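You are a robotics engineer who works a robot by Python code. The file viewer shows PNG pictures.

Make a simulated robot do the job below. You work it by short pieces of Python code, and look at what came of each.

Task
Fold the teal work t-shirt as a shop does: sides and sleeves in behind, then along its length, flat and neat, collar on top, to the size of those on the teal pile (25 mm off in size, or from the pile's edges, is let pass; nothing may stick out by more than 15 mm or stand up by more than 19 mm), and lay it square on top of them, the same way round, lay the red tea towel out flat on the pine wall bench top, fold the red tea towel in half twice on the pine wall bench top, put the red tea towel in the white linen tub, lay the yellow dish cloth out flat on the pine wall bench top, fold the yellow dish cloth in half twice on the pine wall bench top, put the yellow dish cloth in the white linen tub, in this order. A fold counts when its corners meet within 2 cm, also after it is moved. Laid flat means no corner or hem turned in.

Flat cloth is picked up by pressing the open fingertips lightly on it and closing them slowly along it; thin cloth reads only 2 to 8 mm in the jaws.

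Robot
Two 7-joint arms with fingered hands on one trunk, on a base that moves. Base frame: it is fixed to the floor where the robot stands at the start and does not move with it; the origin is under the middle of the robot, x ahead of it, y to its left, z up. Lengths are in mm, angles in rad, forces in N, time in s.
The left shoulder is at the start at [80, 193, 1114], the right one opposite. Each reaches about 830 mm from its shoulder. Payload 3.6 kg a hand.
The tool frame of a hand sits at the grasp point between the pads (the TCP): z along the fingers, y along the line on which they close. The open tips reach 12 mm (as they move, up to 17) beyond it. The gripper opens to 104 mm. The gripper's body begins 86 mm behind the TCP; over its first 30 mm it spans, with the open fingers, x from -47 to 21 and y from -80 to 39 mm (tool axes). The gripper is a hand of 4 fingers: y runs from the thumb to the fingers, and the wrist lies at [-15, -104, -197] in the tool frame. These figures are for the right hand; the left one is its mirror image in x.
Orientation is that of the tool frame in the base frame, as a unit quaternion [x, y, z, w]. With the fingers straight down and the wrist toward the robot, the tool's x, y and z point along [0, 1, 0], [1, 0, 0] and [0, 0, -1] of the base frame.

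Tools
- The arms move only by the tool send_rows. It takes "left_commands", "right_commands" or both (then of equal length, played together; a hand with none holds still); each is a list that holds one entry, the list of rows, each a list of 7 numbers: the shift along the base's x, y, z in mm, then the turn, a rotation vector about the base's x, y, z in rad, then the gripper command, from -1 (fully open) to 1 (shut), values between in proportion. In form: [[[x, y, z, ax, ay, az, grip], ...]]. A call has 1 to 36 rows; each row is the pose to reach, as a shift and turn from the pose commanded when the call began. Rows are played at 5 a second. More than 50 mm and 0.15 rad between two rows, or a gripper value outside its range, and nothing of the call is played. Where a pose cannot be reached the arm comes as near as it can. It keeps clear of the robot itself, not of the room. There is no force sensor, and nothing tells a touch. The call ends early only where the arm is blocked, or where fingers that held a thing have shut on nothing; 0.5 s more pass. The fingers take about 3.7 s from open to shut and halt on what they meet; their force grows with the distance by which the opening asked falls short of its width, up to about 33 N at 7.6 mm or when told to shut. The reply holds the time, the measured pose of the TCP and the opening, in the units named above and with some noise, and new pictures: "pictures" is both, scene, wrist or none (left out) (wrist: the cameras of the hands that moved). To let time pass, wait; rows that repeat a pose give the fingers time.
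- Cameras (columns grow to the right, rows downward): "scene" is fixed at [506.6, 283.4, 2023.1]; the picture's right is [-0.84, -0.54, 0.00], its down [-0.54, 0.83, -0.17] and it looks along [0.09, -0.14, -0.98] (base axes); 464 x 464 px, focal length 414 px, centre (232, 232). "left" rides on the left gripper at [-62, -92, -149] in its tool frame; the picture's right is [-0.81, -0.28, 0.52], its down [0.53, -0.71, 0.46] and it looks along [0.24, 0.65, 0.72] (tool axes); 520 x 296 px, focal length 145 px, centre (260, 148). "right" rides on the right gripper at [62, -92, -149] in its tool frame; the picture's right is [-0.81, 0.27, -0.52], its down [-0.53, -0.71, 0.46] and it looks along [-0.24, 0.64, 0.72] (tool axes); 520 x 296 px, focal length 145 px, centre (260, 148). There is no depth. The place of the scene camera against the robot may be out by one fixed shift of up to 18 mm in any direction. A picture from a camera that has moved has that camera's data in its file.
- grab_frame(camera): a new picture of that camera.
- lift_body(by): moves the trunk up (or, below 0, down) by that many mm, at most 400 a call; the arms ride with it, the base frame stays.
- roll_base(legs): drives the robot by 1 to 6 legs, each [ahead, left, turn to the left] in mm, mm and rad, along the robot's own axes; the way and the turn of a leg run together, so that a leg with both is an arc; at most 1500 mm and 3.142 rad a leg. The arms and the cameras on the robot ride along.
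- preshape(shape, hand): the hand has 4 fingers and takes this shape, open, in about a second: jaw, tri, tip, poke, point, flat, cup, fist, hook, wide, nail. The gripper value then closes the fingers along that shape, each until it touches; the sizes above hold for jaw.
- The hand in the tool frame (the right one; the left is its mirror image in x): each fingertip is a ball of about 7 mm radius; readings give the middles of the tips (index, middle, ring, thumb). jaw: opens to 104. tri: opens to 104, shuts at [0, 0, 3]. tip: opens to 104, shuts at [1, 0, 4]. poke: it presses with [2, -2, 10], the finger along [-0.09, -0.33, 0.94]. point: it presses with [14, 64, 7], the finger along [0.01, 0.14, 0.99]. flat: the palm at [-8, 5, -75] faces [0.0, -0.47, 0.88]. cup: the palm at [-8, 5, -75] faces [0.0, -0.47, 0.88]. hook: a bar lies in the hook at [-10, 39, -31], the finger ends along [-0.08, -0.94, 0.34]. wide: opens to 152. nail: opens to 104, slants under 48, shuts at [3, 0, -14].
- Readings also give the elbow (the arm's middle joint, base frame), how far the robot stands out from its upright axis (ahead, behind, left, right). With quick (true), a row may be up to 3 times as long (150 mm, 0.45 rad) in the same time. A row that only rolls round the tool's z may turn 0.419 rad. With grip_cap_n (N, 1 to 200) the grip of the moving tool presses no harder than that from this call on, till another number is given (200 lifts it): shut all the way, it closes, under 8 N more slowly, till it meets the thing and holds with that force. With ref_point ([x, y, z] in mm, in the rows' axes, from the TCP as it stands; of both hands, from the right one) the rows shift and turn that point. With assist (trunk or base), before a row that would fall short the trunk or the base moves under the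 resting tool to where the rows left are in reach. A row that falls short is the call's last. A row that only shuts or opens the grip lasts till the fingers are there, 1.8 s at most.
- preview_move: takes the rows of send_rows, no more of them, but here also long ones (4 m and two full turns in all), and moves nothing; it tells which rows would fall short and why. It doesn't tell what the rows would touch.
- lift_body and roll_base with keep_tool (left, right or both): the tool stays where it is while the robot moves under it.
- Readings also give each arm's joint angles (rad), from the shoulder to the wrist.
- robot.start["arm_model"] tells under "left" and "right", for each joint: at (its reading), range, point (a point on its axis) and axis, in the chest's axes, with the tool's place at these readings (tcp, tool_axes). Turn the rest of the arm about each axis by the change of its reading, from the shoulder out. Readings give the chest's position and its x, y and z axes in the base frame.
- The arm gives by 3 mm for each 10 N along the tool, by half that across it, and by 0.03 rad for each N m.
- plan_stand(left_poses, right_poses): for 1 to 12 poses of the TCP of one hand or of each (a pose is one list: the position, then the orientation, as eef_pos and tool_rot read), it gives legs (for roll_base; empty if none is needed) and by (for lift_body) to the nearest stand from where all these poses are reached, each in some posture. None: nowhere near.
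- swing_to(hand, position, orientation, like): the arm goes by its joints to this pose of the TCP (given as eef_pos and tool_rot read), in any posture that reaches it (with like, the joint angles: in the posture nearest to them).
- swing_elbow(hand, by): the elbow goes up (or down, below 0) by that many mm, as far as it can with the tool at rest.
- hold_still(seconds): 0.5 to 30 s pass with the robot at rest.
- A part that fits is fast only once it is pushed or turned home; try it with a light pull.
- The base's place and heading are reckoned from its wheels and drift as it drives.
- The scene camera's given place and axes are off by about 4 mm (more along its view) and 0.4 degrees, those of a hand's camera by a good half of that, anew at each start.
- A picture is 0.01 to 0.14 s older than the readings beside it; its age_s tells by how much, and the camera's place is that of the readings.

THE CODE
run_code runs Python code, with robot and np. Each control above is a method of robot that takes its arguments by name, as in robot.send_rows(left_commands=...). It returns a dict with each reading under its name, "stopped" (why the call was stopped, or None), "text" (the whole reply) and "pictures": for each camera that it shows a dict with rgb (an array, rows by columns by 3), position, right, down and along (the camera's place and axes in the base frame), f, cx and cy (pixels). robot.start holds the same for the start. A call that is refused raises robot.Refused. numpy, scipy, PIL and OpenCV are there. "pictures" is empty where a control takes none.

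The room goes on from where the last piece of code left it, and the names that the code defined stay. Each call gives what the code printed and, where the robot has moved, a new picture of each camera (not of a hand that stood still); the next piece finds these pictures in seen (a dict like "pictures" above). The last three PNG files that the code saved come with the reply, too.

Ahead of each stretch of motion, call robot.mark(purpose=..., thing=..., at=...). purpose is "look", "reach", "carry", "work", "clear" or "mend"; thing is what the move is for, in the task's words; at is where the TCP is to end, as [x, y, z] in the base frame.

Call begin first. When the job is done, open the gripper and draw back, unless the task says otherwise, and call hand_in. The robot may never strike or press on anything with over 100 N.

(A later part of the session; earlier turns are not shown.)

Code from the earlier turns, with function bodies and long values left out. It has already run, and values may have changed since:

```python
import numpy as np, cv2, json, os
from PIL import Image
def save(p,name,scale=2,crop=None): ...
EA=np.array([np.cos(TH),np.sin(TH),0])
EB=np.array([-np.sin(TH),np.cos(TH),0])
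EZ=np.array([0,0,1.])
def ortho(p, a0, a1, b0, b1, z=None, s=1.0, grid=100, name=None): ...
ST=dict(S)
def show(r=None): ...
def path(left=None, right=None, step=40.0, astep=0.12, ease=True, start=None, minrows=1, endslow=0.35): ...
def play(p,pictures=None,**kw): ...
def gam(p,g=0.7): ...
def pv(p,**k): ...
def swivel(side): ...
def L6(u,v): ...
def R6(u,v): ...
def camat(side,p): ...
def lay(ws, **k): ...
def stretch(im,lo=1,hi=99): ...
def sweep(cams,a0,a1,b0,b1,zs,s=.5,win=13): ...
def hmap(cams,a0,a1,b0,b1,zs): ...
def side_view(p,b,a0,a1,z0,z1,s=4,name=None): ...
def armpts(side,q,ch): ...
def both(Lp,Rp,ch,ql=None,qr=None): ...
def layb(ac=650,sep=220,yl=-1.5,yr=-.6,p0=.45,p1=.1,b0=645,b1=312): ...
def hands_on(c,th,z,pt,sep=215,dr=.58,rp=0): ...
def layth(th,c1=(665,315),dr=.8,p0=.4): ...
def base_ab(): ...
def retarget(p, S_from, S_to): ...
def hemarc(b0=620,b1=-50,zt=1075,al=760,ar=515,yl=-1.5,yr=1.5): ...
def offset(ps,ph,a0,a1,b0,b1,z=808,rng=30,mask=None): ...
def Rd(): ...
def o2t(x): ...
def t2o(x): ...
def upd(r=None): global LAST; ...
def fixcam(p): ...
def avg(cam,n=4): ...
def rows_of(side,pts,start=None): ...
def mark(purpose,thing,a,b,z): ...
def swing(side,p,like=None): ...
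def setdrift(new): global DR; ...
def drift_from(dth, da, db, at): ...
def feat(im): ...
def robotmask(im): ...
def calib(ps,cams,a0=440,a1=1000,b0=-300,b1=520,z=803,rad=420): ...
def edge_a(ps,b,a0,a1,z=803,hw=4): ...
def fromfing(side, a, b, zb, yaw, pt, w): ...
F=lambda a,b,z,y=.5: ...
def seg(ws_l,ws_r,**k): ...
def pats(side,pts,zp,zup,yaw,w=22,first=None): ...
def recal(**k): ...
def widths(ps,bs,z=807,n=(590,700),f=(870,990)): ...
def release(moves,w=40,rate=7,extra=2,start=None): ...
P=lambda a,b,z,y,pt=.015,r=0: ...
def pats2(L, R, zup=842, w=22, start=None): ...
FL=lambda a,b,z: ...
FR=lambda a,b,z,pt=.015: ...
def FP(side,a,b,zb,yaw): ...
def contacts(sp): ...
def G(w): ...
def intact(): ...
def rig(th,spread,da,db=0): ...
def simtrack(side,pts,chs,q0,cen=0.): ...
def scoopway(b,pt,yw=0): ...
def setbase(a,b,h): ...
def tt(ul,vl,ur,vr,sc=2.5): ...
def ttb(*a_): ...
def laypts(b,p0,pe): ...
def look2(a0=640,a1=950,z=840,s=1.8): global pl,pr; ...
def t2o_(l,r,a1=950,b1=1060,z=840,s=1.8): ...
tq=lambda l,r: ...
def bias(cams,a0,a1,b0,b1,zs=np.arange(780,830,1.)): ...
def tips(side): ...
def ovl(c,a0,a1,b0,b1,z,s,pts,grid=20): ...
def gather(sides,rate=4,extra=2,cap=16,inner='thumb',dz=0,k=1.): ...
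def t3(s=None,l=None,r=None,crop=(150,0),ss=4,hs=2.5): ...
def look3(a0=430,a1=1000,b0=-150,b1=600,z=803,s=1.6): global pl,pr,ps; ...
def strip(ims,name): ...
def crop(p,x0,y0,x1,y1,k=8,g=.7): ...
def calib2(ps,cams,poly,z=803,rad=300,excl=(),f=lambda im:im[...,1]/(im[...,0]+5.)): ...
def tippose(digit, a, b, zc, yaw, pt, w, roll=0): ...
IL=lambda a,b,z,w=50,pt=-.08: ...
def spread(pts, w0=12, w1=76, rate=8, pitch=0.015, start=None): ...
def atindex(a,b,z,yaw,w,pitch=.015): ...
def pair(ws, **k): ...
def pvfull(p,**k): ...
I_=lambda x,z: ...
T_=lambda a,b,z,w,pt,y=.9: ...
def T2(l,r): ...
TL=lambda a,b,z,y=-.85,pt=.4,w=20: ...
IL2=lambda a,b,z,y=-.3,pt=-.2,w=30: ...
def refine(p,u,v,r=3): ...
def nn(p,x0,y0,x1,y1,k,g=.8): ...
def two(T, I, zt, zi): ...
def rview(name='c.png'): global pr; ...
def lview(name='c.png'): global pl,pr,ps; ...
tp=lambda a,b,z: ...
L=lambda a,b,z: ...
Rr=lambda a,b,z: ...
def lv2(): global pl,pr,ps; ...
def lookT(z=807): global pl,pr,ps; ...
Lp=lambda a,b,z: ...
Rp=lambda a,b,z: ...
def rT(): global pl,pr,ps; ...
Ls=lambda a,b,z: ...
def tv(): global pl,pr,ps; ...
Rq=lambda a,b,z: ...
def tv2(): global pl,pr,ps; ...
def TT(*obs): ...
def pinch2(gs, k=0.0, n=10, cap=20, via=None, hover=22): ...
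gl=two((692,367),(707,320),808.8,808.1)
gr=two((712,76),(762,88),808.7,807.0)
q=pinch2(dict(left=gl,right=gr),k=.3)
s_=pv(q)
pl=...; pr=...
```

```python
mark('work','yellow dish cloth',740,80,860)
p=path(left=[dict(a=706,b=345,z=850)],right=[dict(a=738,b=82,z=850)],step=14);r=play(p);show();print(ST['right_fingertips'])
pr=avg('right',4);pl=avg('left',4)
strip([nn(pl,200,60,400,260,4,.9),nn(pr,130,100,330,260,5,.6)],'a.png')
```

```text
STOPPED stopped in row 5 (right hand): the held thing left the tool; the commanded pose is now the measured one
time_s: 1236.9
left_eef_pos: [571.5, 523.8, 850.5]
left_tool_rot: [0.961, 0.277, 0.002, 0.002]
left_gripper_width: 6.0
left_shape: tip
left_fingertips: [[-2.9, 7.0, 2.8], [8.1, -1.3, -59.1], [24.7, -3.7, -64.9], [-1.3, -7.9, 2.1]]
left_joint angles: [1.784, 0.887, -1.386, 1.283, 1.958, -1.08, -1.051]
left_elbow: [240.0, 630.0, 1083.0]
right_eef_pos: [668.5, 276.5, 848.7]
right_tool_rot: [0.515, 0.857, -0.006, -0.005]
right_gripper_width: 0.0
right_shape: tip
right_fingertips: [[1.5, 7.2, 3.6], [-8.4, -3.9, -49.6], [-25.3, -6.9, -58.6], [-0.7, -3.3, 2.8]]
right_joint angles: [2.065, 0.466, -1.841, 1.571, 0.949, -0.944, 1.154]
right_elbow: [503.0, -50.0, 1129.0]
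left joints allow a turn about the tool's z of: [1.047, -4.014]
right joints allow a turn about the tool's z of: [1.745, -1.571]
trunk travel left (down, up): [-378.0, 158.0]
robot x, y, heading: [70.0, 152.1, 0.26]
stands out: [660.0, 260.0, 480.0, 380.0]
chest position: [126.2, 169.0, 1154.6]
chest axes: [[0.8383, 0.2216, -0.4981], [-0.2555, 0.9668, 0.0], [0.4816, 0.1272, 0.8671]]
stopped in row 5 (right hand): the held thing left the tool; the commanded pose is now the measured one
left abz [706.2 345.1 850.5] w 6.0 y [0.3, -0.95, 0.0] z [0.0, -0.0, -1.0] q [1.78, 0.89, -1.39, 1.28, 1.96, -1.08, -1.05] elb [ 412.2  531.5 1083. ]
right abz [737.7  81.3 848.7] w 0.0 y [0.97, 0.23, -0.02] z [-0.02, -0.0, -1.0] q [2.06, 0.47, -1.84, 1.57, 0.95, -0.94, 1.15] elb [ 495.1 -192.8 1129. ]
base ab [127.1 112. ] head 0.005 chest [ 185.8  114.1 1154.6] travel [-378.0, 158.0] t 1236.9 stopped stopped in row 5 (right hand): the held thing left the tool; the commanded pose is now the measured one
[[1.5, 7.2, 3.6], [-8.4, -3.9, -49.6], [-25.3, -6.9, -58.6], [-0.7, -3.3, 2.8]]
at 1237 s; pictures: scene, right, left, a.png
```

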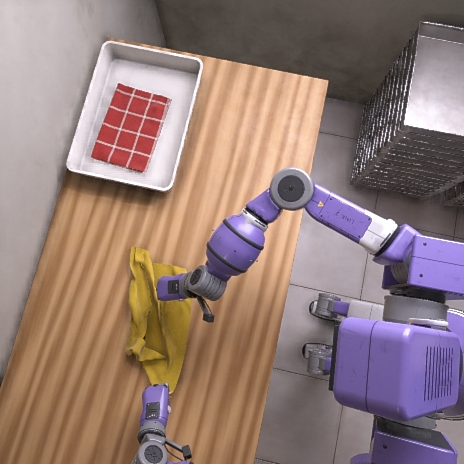

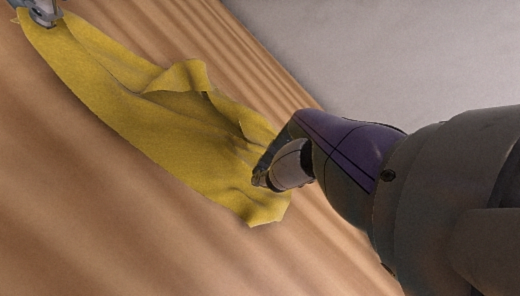

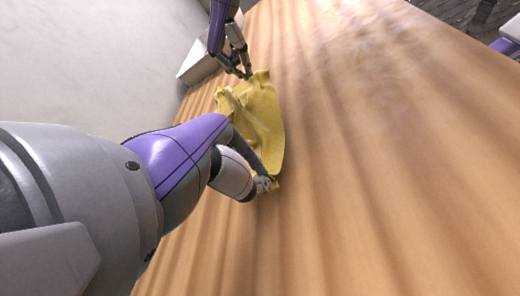

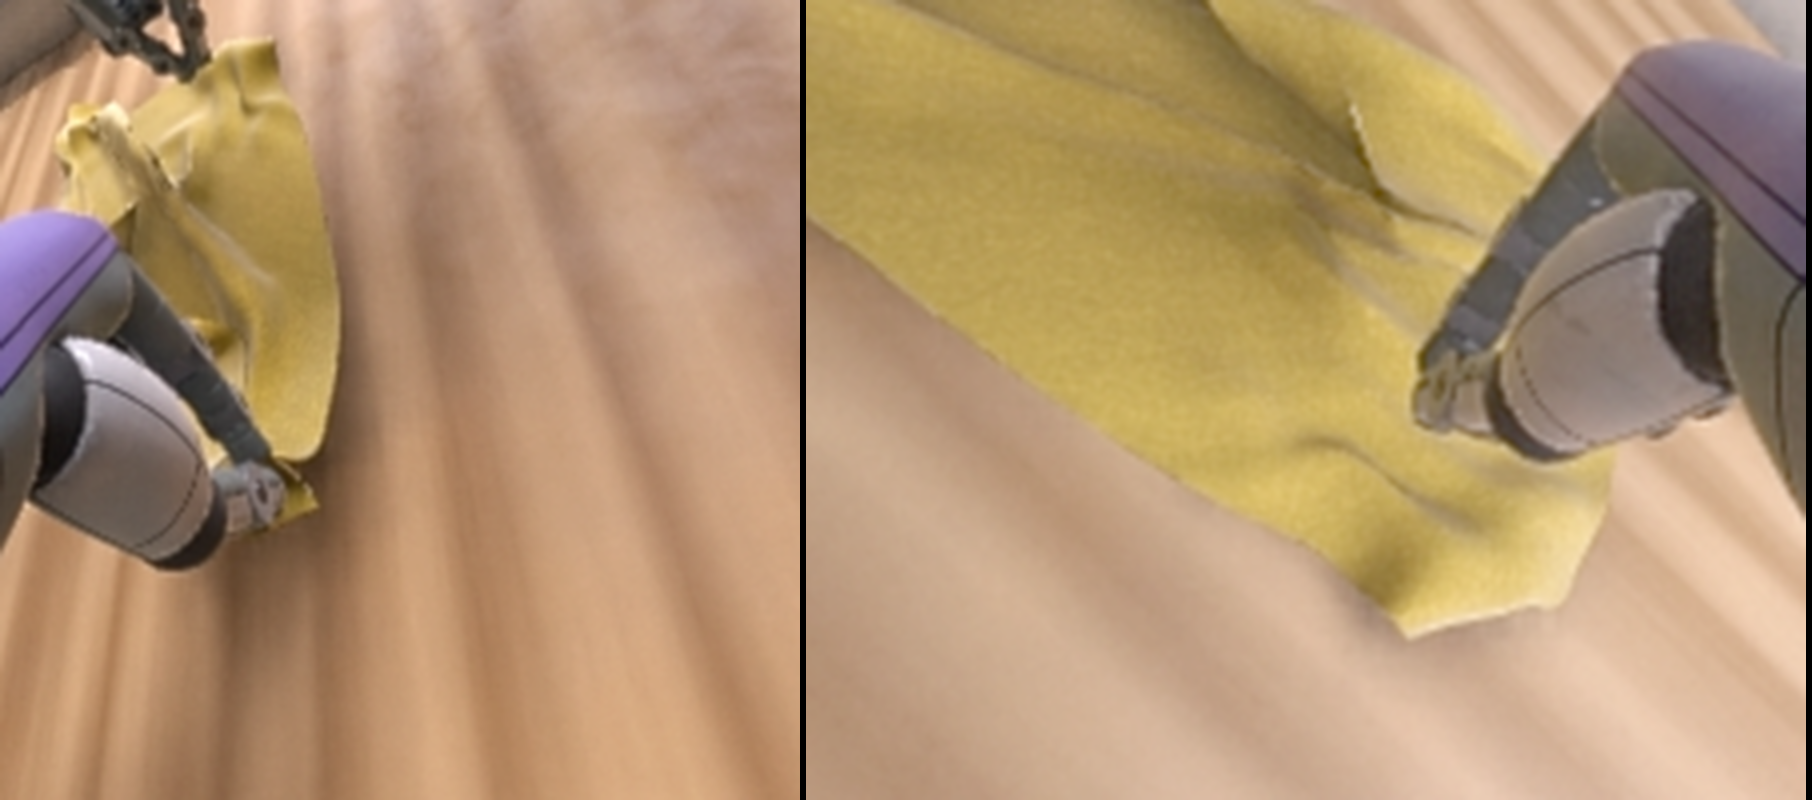

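```python
ps=avg('scene',4)
strip([ortho(gam(pr,.7),670,830,0,200,z=803,s=5,grid=20),ortho(gam(pl,.9),670,830,0,200,z=803,s=4,grid=20)],'o.png')
```

```text
at 1237 s; pictures: o.png
```

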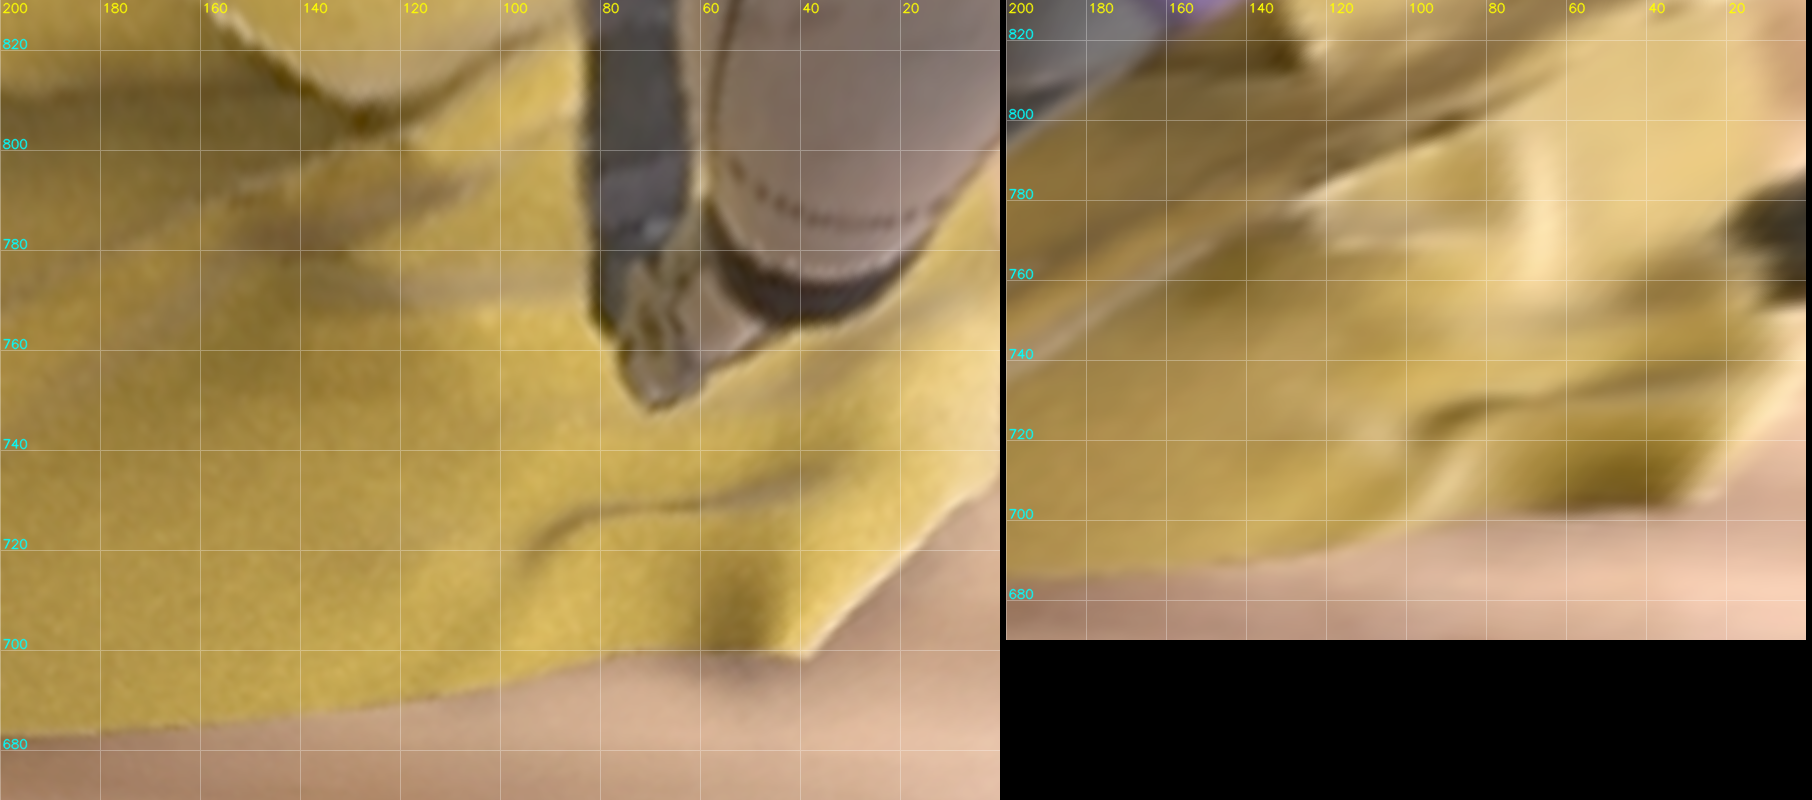

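```python
gr=two((705,80),(763,88),808.8,807.2);print(np.round(gr,2))
q=pinch2(dict(right=gr),k=.45,n=12,hover=18);s_=pv(q);print(s_)
if 'every row' in s_:
    mark('mend','yellow dish cloth',*gr[:3]);play(q,grip_cap_n=20);show();print(tips('right'),ST['right_fingertips'])
    pr=avg('right',4)
    strip([nn(pr,180,120,300,240,7,.6)],'a.png')
```

```text
[734.7  84.1 811.2   0.1  -0.    0.   44.5]
19 rows: every row is in reach
left abz [706.1 345.2 850.3] w 6.0 y [0.3, -0.95, 0.0] z [0.0, -0.0, -1.0] q [1.78, 0.89, -1.39, 1.28, 1.96, -1.08, -1.05] elb [ 412.2  531.5 1083. ]
right abz [725.   82.5 811.5] w 9.1 y [0.99, 0.14, -0.01] z [-0.01, 0.0, -1.0] q [1.98, 0.45, -1.84, 1.59, 0.81, -1.0, 1.33] elb [ 494.7 -186.5 1104. ]
base ab [127.1 112. ] head 0.005 chest [ 185.8  114.1 1154.6] travel [-378.0, 158.0] t 1242.5 stopped None
[[733.3, 86.7, 808.8], [718.6, 82.2, 811.4]] [[3.1, 8.8, 2.6], [-7.2, -2.2, -58.6], [-25.4, -4.5, -64.9], [0.6, -6.4, 0.2]]
at 1242 s; pictures: scene, right, a.png
```

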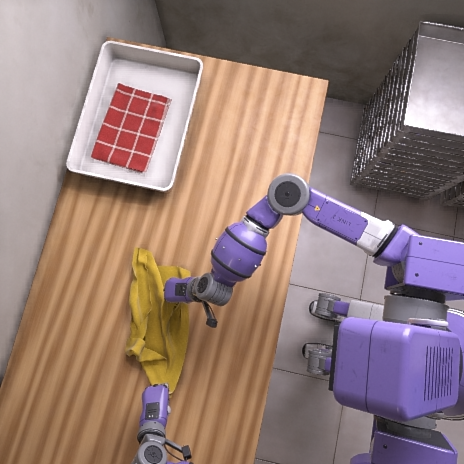

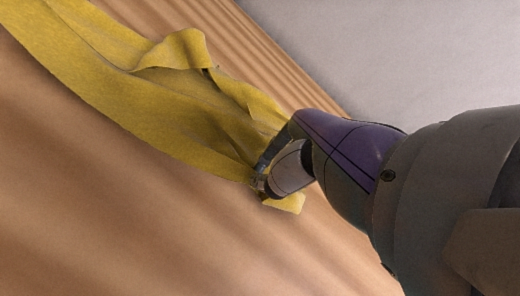

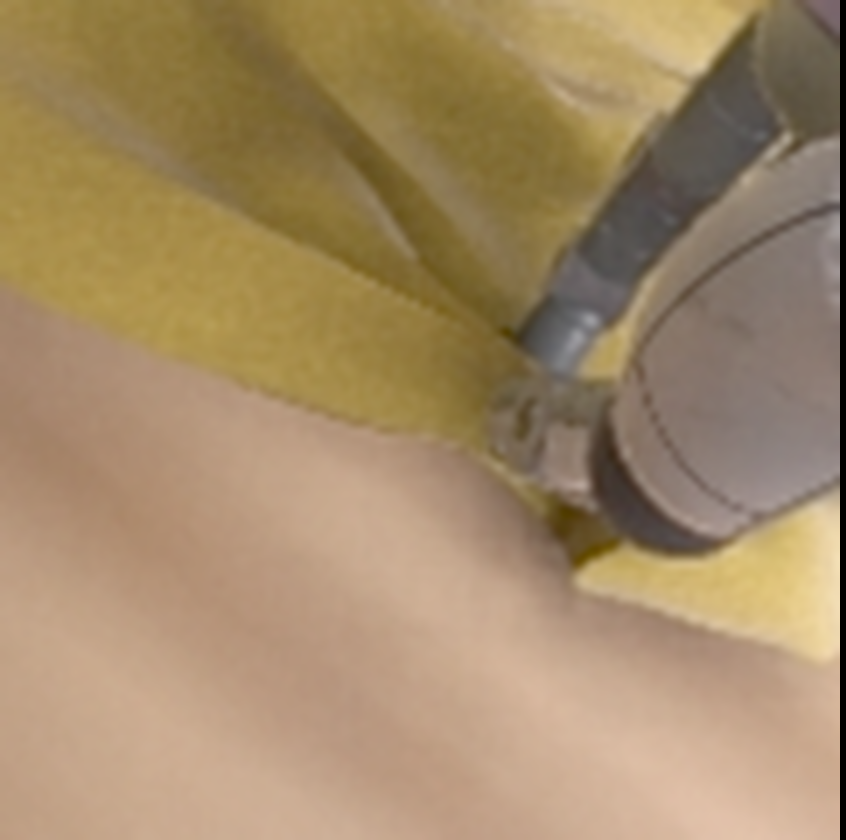

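```python
mark('work','yellow dish cloth',845,50,1250)
p=path(left=[dict(a=725,b=342,z=905,yaw=-1.2,roll=.1),dict(a=780,b=330,z=1080,yaw=-.95,roll=.25,pitch=.2),dict(a=840,b=318,z=1250,yaw=-.75,roll=.25,pitch=.35)],
       right=[dict(a=735,b=80,z=890,yaw=.1,pitch=.05),dict(a=785,b=66,z=1075,pitch=.25),dict(a=840,b=52,z=1250,yaw=.1,pitch=.4)],step=38)
s_=pv(p);print(s_)
if 'every row' in s_:
    play(p);show();print(ST['left_fingertips'],ST['right_fingertips'])
    pl=avg('left',4);pr=avg('right',4);ps=avg('scene',4)
    Image.fromarray(nn(ps,40,230,220,440,4,.9)).save('s.png');Image.fromarray(nn(pr,0,0,340,296,3.4,.8)).save('r.png');save(gam(pl,.9),'l.png',2)
```

```text
14 rows: every row is in reach
left abz [ 840.1  317.6 1250.5] w 4.7 y [0.69, -0.64, 0.34] z [0.41, -0.05, -0.91] q [2.43, 0.6, -1.26, 0.93, 1.66, -1.12, -0.43] elb [ 456.8  461.  1244. ]
right abz [ 839.8   51.9 1250.4] w 7.5 y [0.92, 0.09, 0.39] z [0.39, 0.04, -0.92] q [2.56, 0.37, -1.54, 1.15, 1.2, -1.13, 0.78] elb [ 471.9 -163.  1283. ]
base ab [127.1 111.9] head 0.005 chest [ 185.7  114.2 1154.9] travel [-378.0, 158.0] t 1245.7 stopped None
[[-2.0, 6.7, 3.2], [8.1, -1.3, -59.1], [24.7, -3.7, -64.9], [-0.3, -7.3, 2.9]] [[2.1, 9.9, 3.9], [-7.2, -2.2, -58.6], [-25.4, -4.5, -64.9], [1.2, -4.7, 1.5]]
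at 1246 s; pictures: scene, right, left, s.png, r.png, l.png
```

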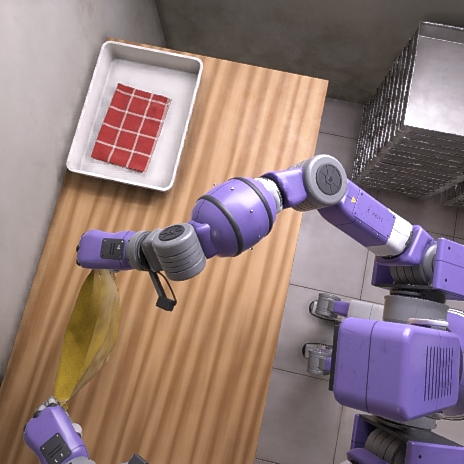

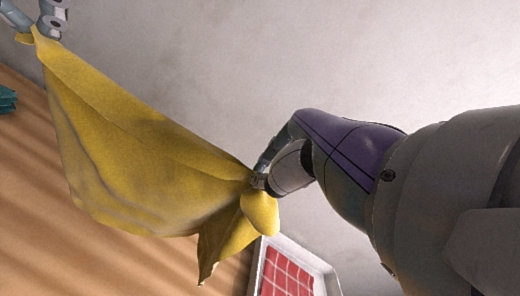

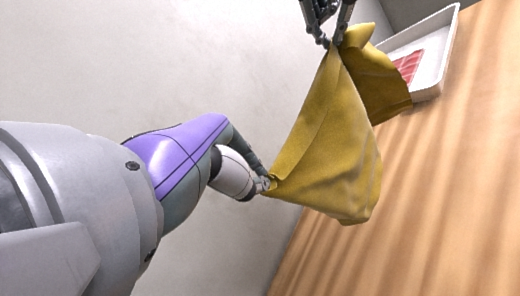

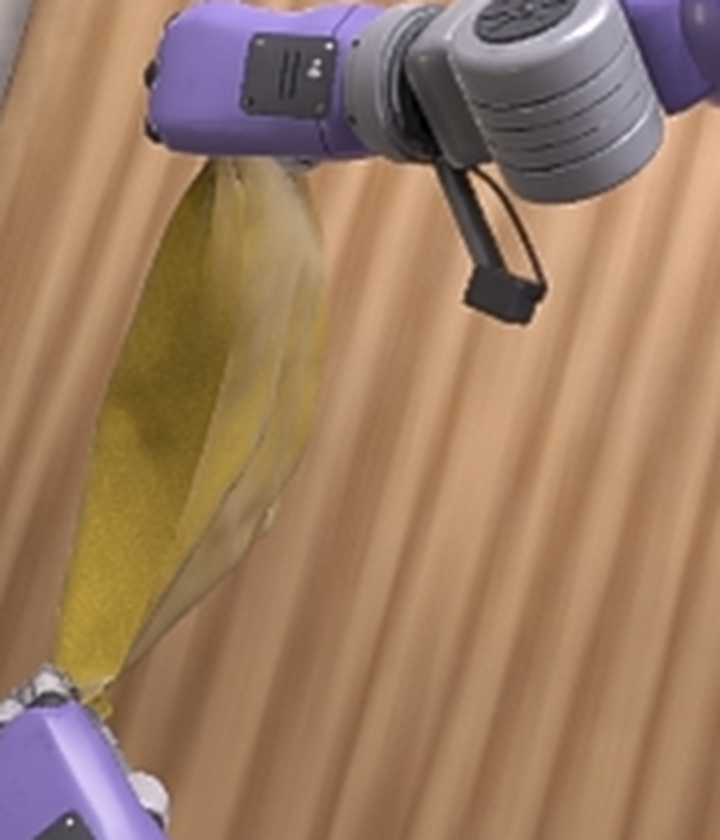

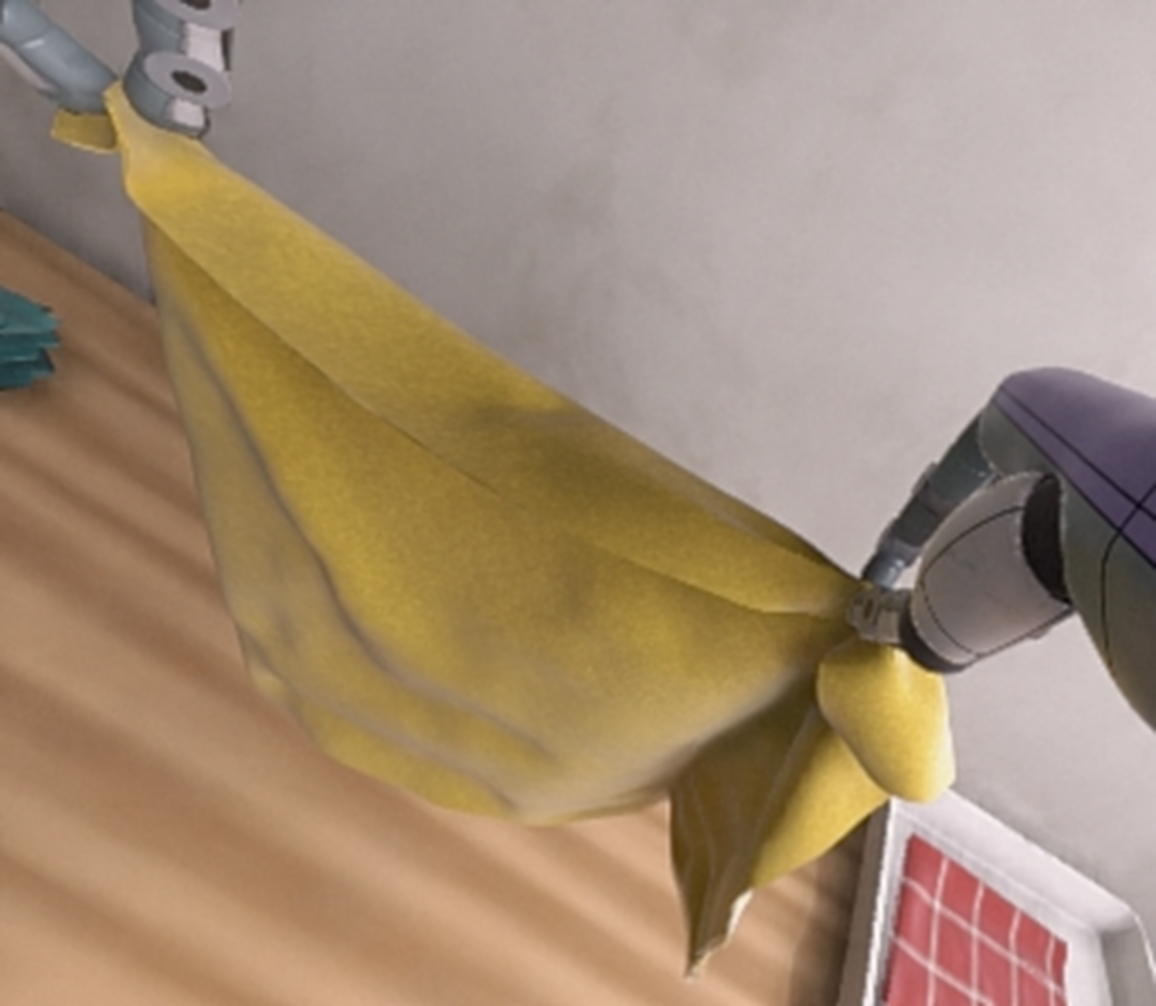

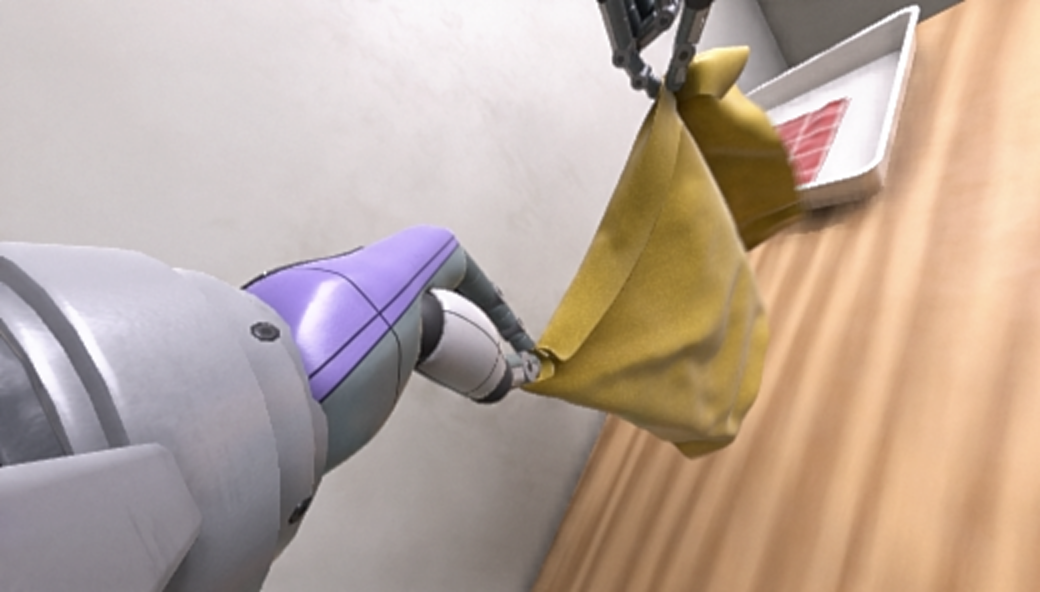

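```python
pl=avg('left',6);pr=avg('right',6);ps=avg('scene',6)
def front2(p,a,b0,b1,z0,z1,s=1.5):
    zz=z1-(np.arange(int((z1-z0)*s))+.5)/s;bb=b1-(np.arange(int((b1-b0)*s))+.5)/s;Bb,Zz=np.meshgrid(bb,zz)
    X=a*EA+Bb[...,None]*EB+Zz[...,None]*EZ;d=X-p['position'];dd=d@p['along']
    u=p['cx']+p['f']*(d@p['right'])/dd-.5;v=p['cy']+p['f']*(d@p['down'])/dd-.5;u[dd<=1]=-99
    im=cv2.remap(np.ascontiguousarray(p['rgb']),u.astype(np.float32),v.astype(np.float32),cv2.INTER_CUBIC)
    for z in range(int(np.ceil(z0/50))*50,int(z1),50):
        y=int((z1-z)*s);cv2.line(im,(0,y),(12,y),(255,255,255),1);cv2.putText(im,str(z),(14,y+4),0,.4,(0,255,255),1)
    for b in range(int(np.ceil(b0/50))*50,int(b1),50):
        x=int((b1-b)*s);cv2.line(im,(x,0),(x,12),(255,255,255),1);cv2.putText(im,str(b),(x+2,22),0,.4,(255,255,0),1)
    return im
strip([front2(gam(pl,.9),840,-80,420,780,1300,1.7),front2(gam(pr,.7),840,-80,420,780,1300,1.7)],'a.png')
strip([nn(pl,255,10,425,240,4.5,.9),nn(pr,20,120,300,296,4,.7)],'b.png')
```

```text
at 1250 s; pictures: a.png, b.png
```

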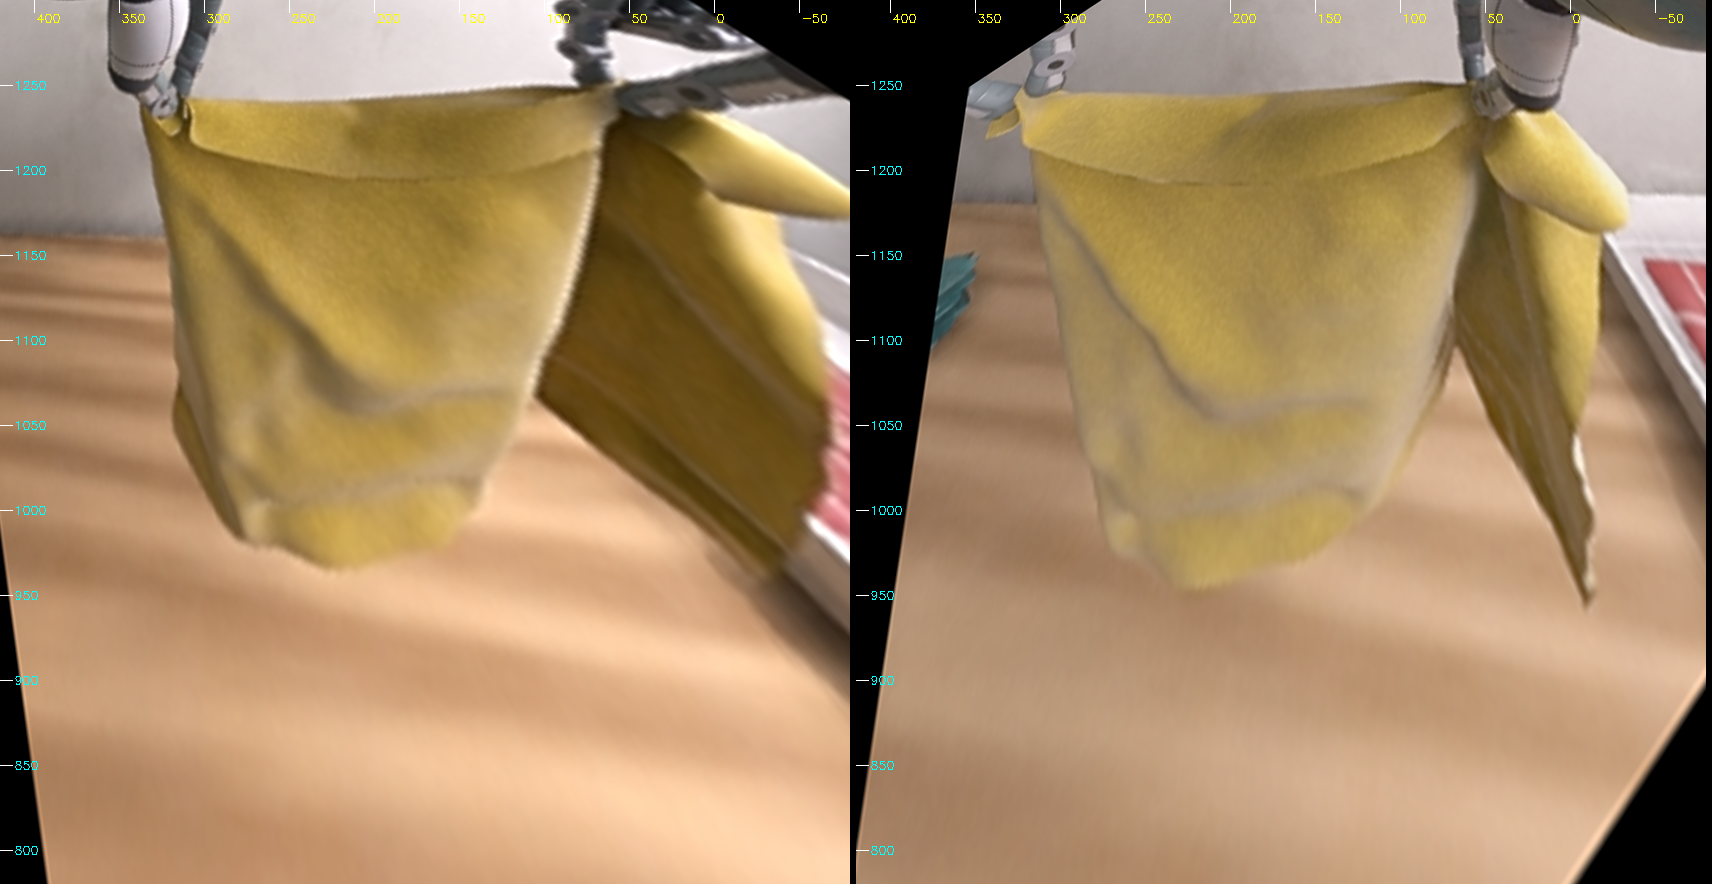

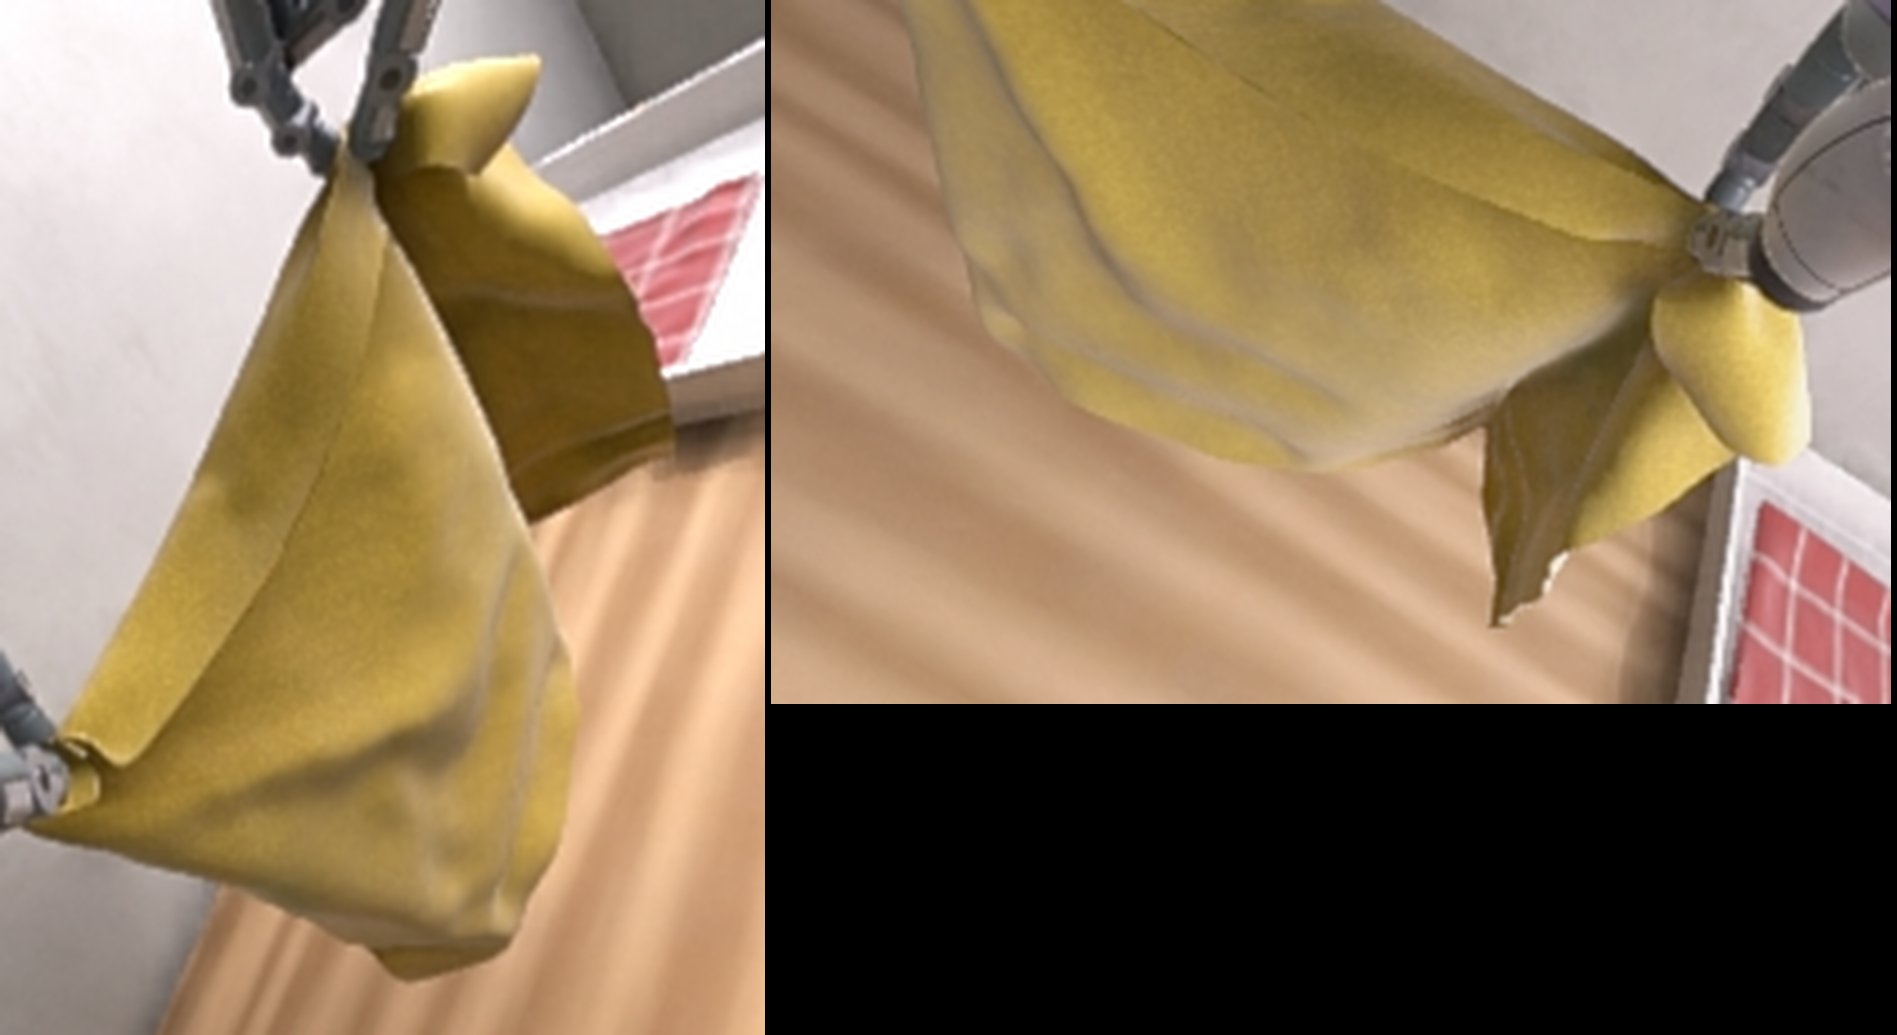

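```python
mark('work','yellow dish cloth',560,80,860)
p=path(left=[dict(a=870,b=305,z=1150,yaw=-.85,roll=.3,pitch=.3),dict(a=865,b=305,z=1085,yaw=-.9),dict(a=780,b=322,z=1040,yaw=-1.05,roll=.2,pitch=.15),dict(a=670,b=338,z=960,yaw=-1.2,roll=0,pitch=.05),dict(a=565,b=348,z=865,yaw=-1.27,roll=-.2,pitch=0)],
       right=[dict(a=870,b=37,z=1150),dict(a=865,b=37,z=1085,pitch=.35),dict(a=780,b=54,z=1040,pitch=.2),dict(a=670,b=70,z=960,pitch=.05),dict(a=565,b=80,z=865,yaw=.1,pitch=-.2)],step=36)
s_=pv(p);print(s_)
if 'every row' in s_:
    play(p);show()
    pl=avg('left',4);pr=avg('right',4);ps=avg('scene',6)
    ortho(gam(ps,.9),480,980,-80,480,z=803,s=2,grid=50,name='o.png');save(gam(pr,.8),'r.png',2.5);save(gam(pl,.9),'l.png',2.5)
```

```text
17 rows: every row is in reach
left abz [564.3 348.1 865.1] w 4.7 y [0.3, -0.95, 0.01] z [-0.19, -0.06, -0.98] q [1.71, 1.22, -1.39, 1.78, 2.03, -1.09, -0.84] elb [ 328.4  590.6 1100. ]
right abz [564.8  80.1 864.7] w 7.5 y [0.98, 0.1, -0.2] z [-0.2, -0.02, -0.98] q [2.11, 0.57, -1.83, 2.15, 0.99, -1.35, 1.6] elb [ 482.2 -222.5 1144. ]
base ab [127.1 112. ] head 0.005 chest [ 185.8  114.1 1155. ] travel [-378.0, 158.0] t 1253.5 stopped None
at 1254 s; pictures: scene, right, left, o.png, r.png, l.png
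```

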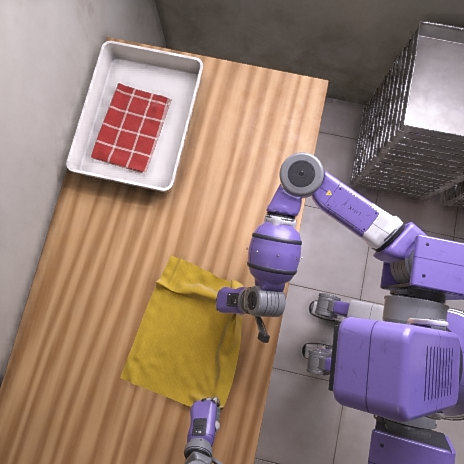

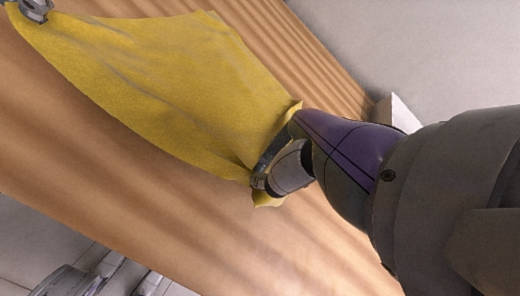

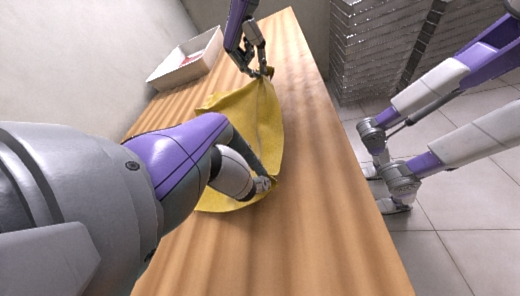

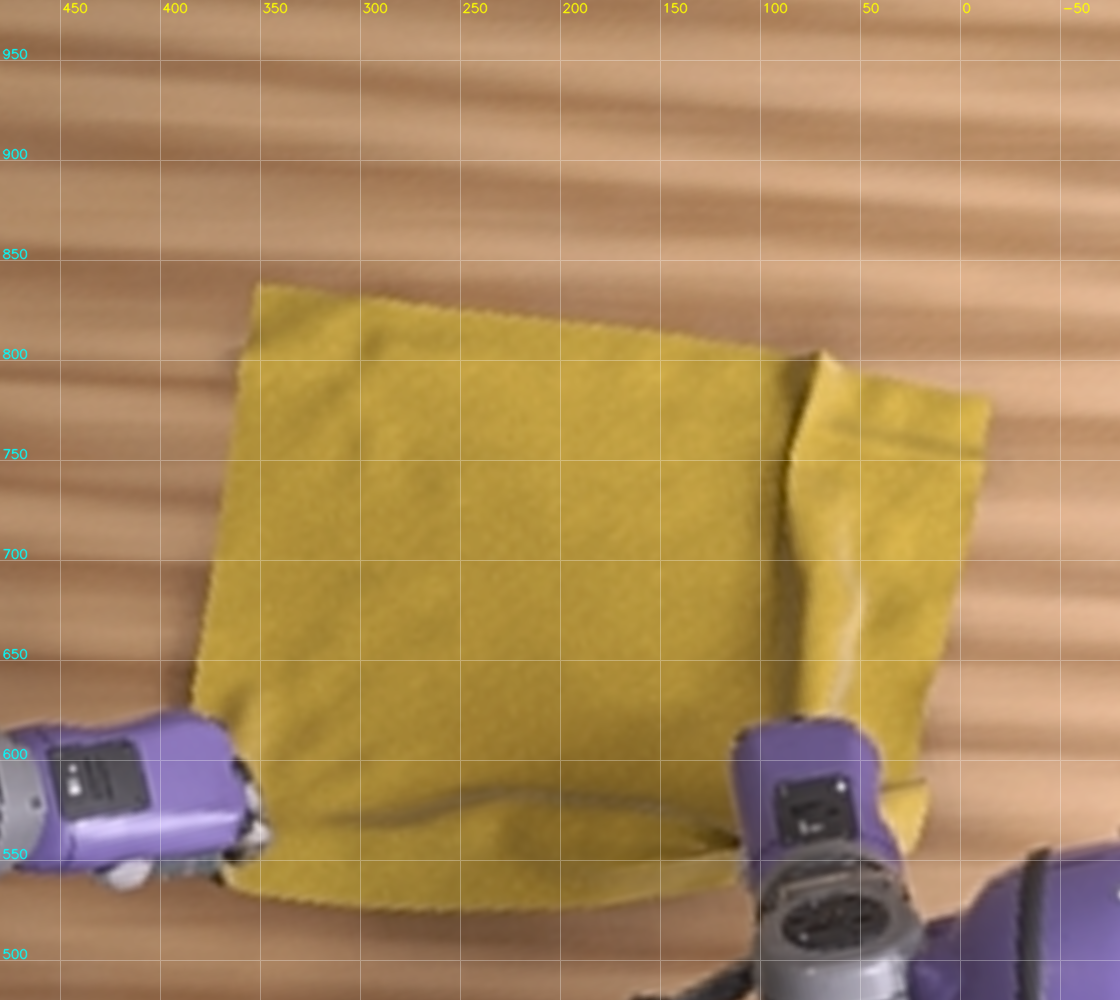

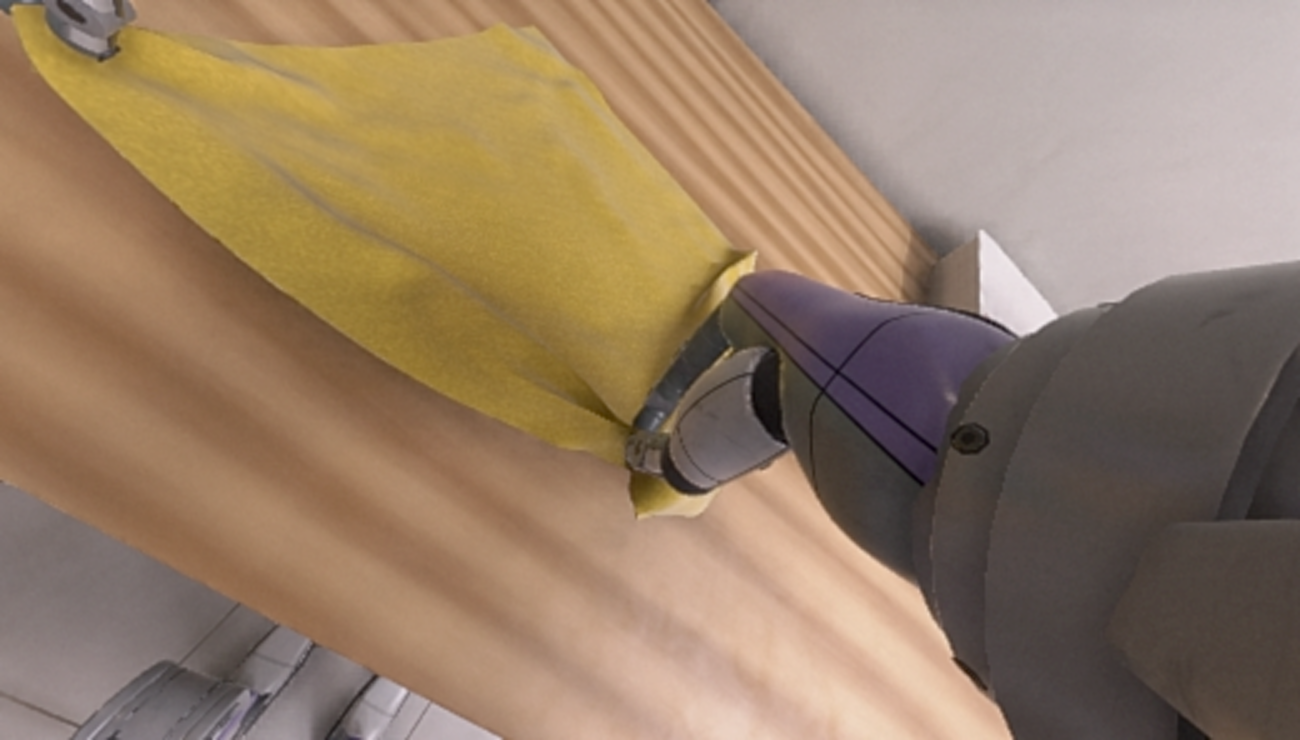

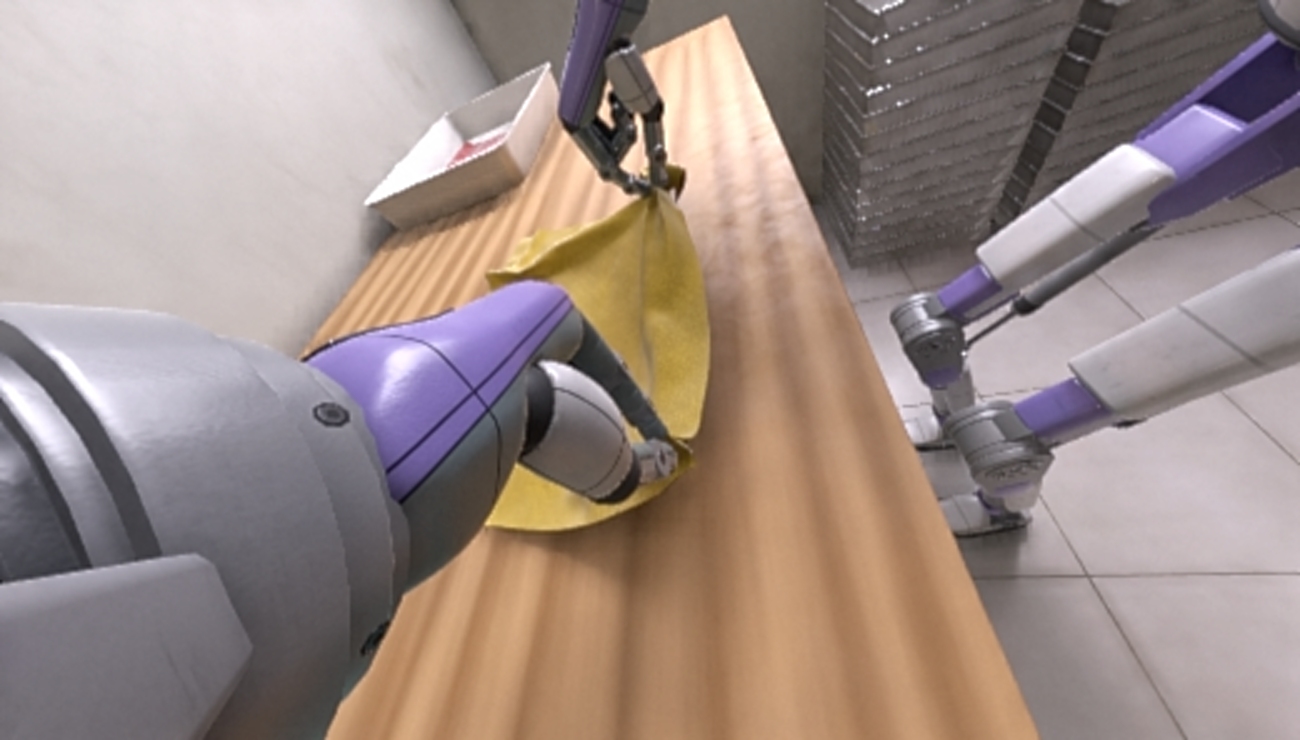

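```python
pl=avg('left',8);pr=avg('right',8);ps=avg('scene',10)
strip([nn(pl,235,50,295,100,14,.8),nn(pr,235,165,305,220,13,.6)],'a.png')
ortho(gam(ps,.9),500,700,-40,160,z=840,s=4,grid=50,name='o.png')
```

```text
at 1254 s; pictures: a.png, o.png
```

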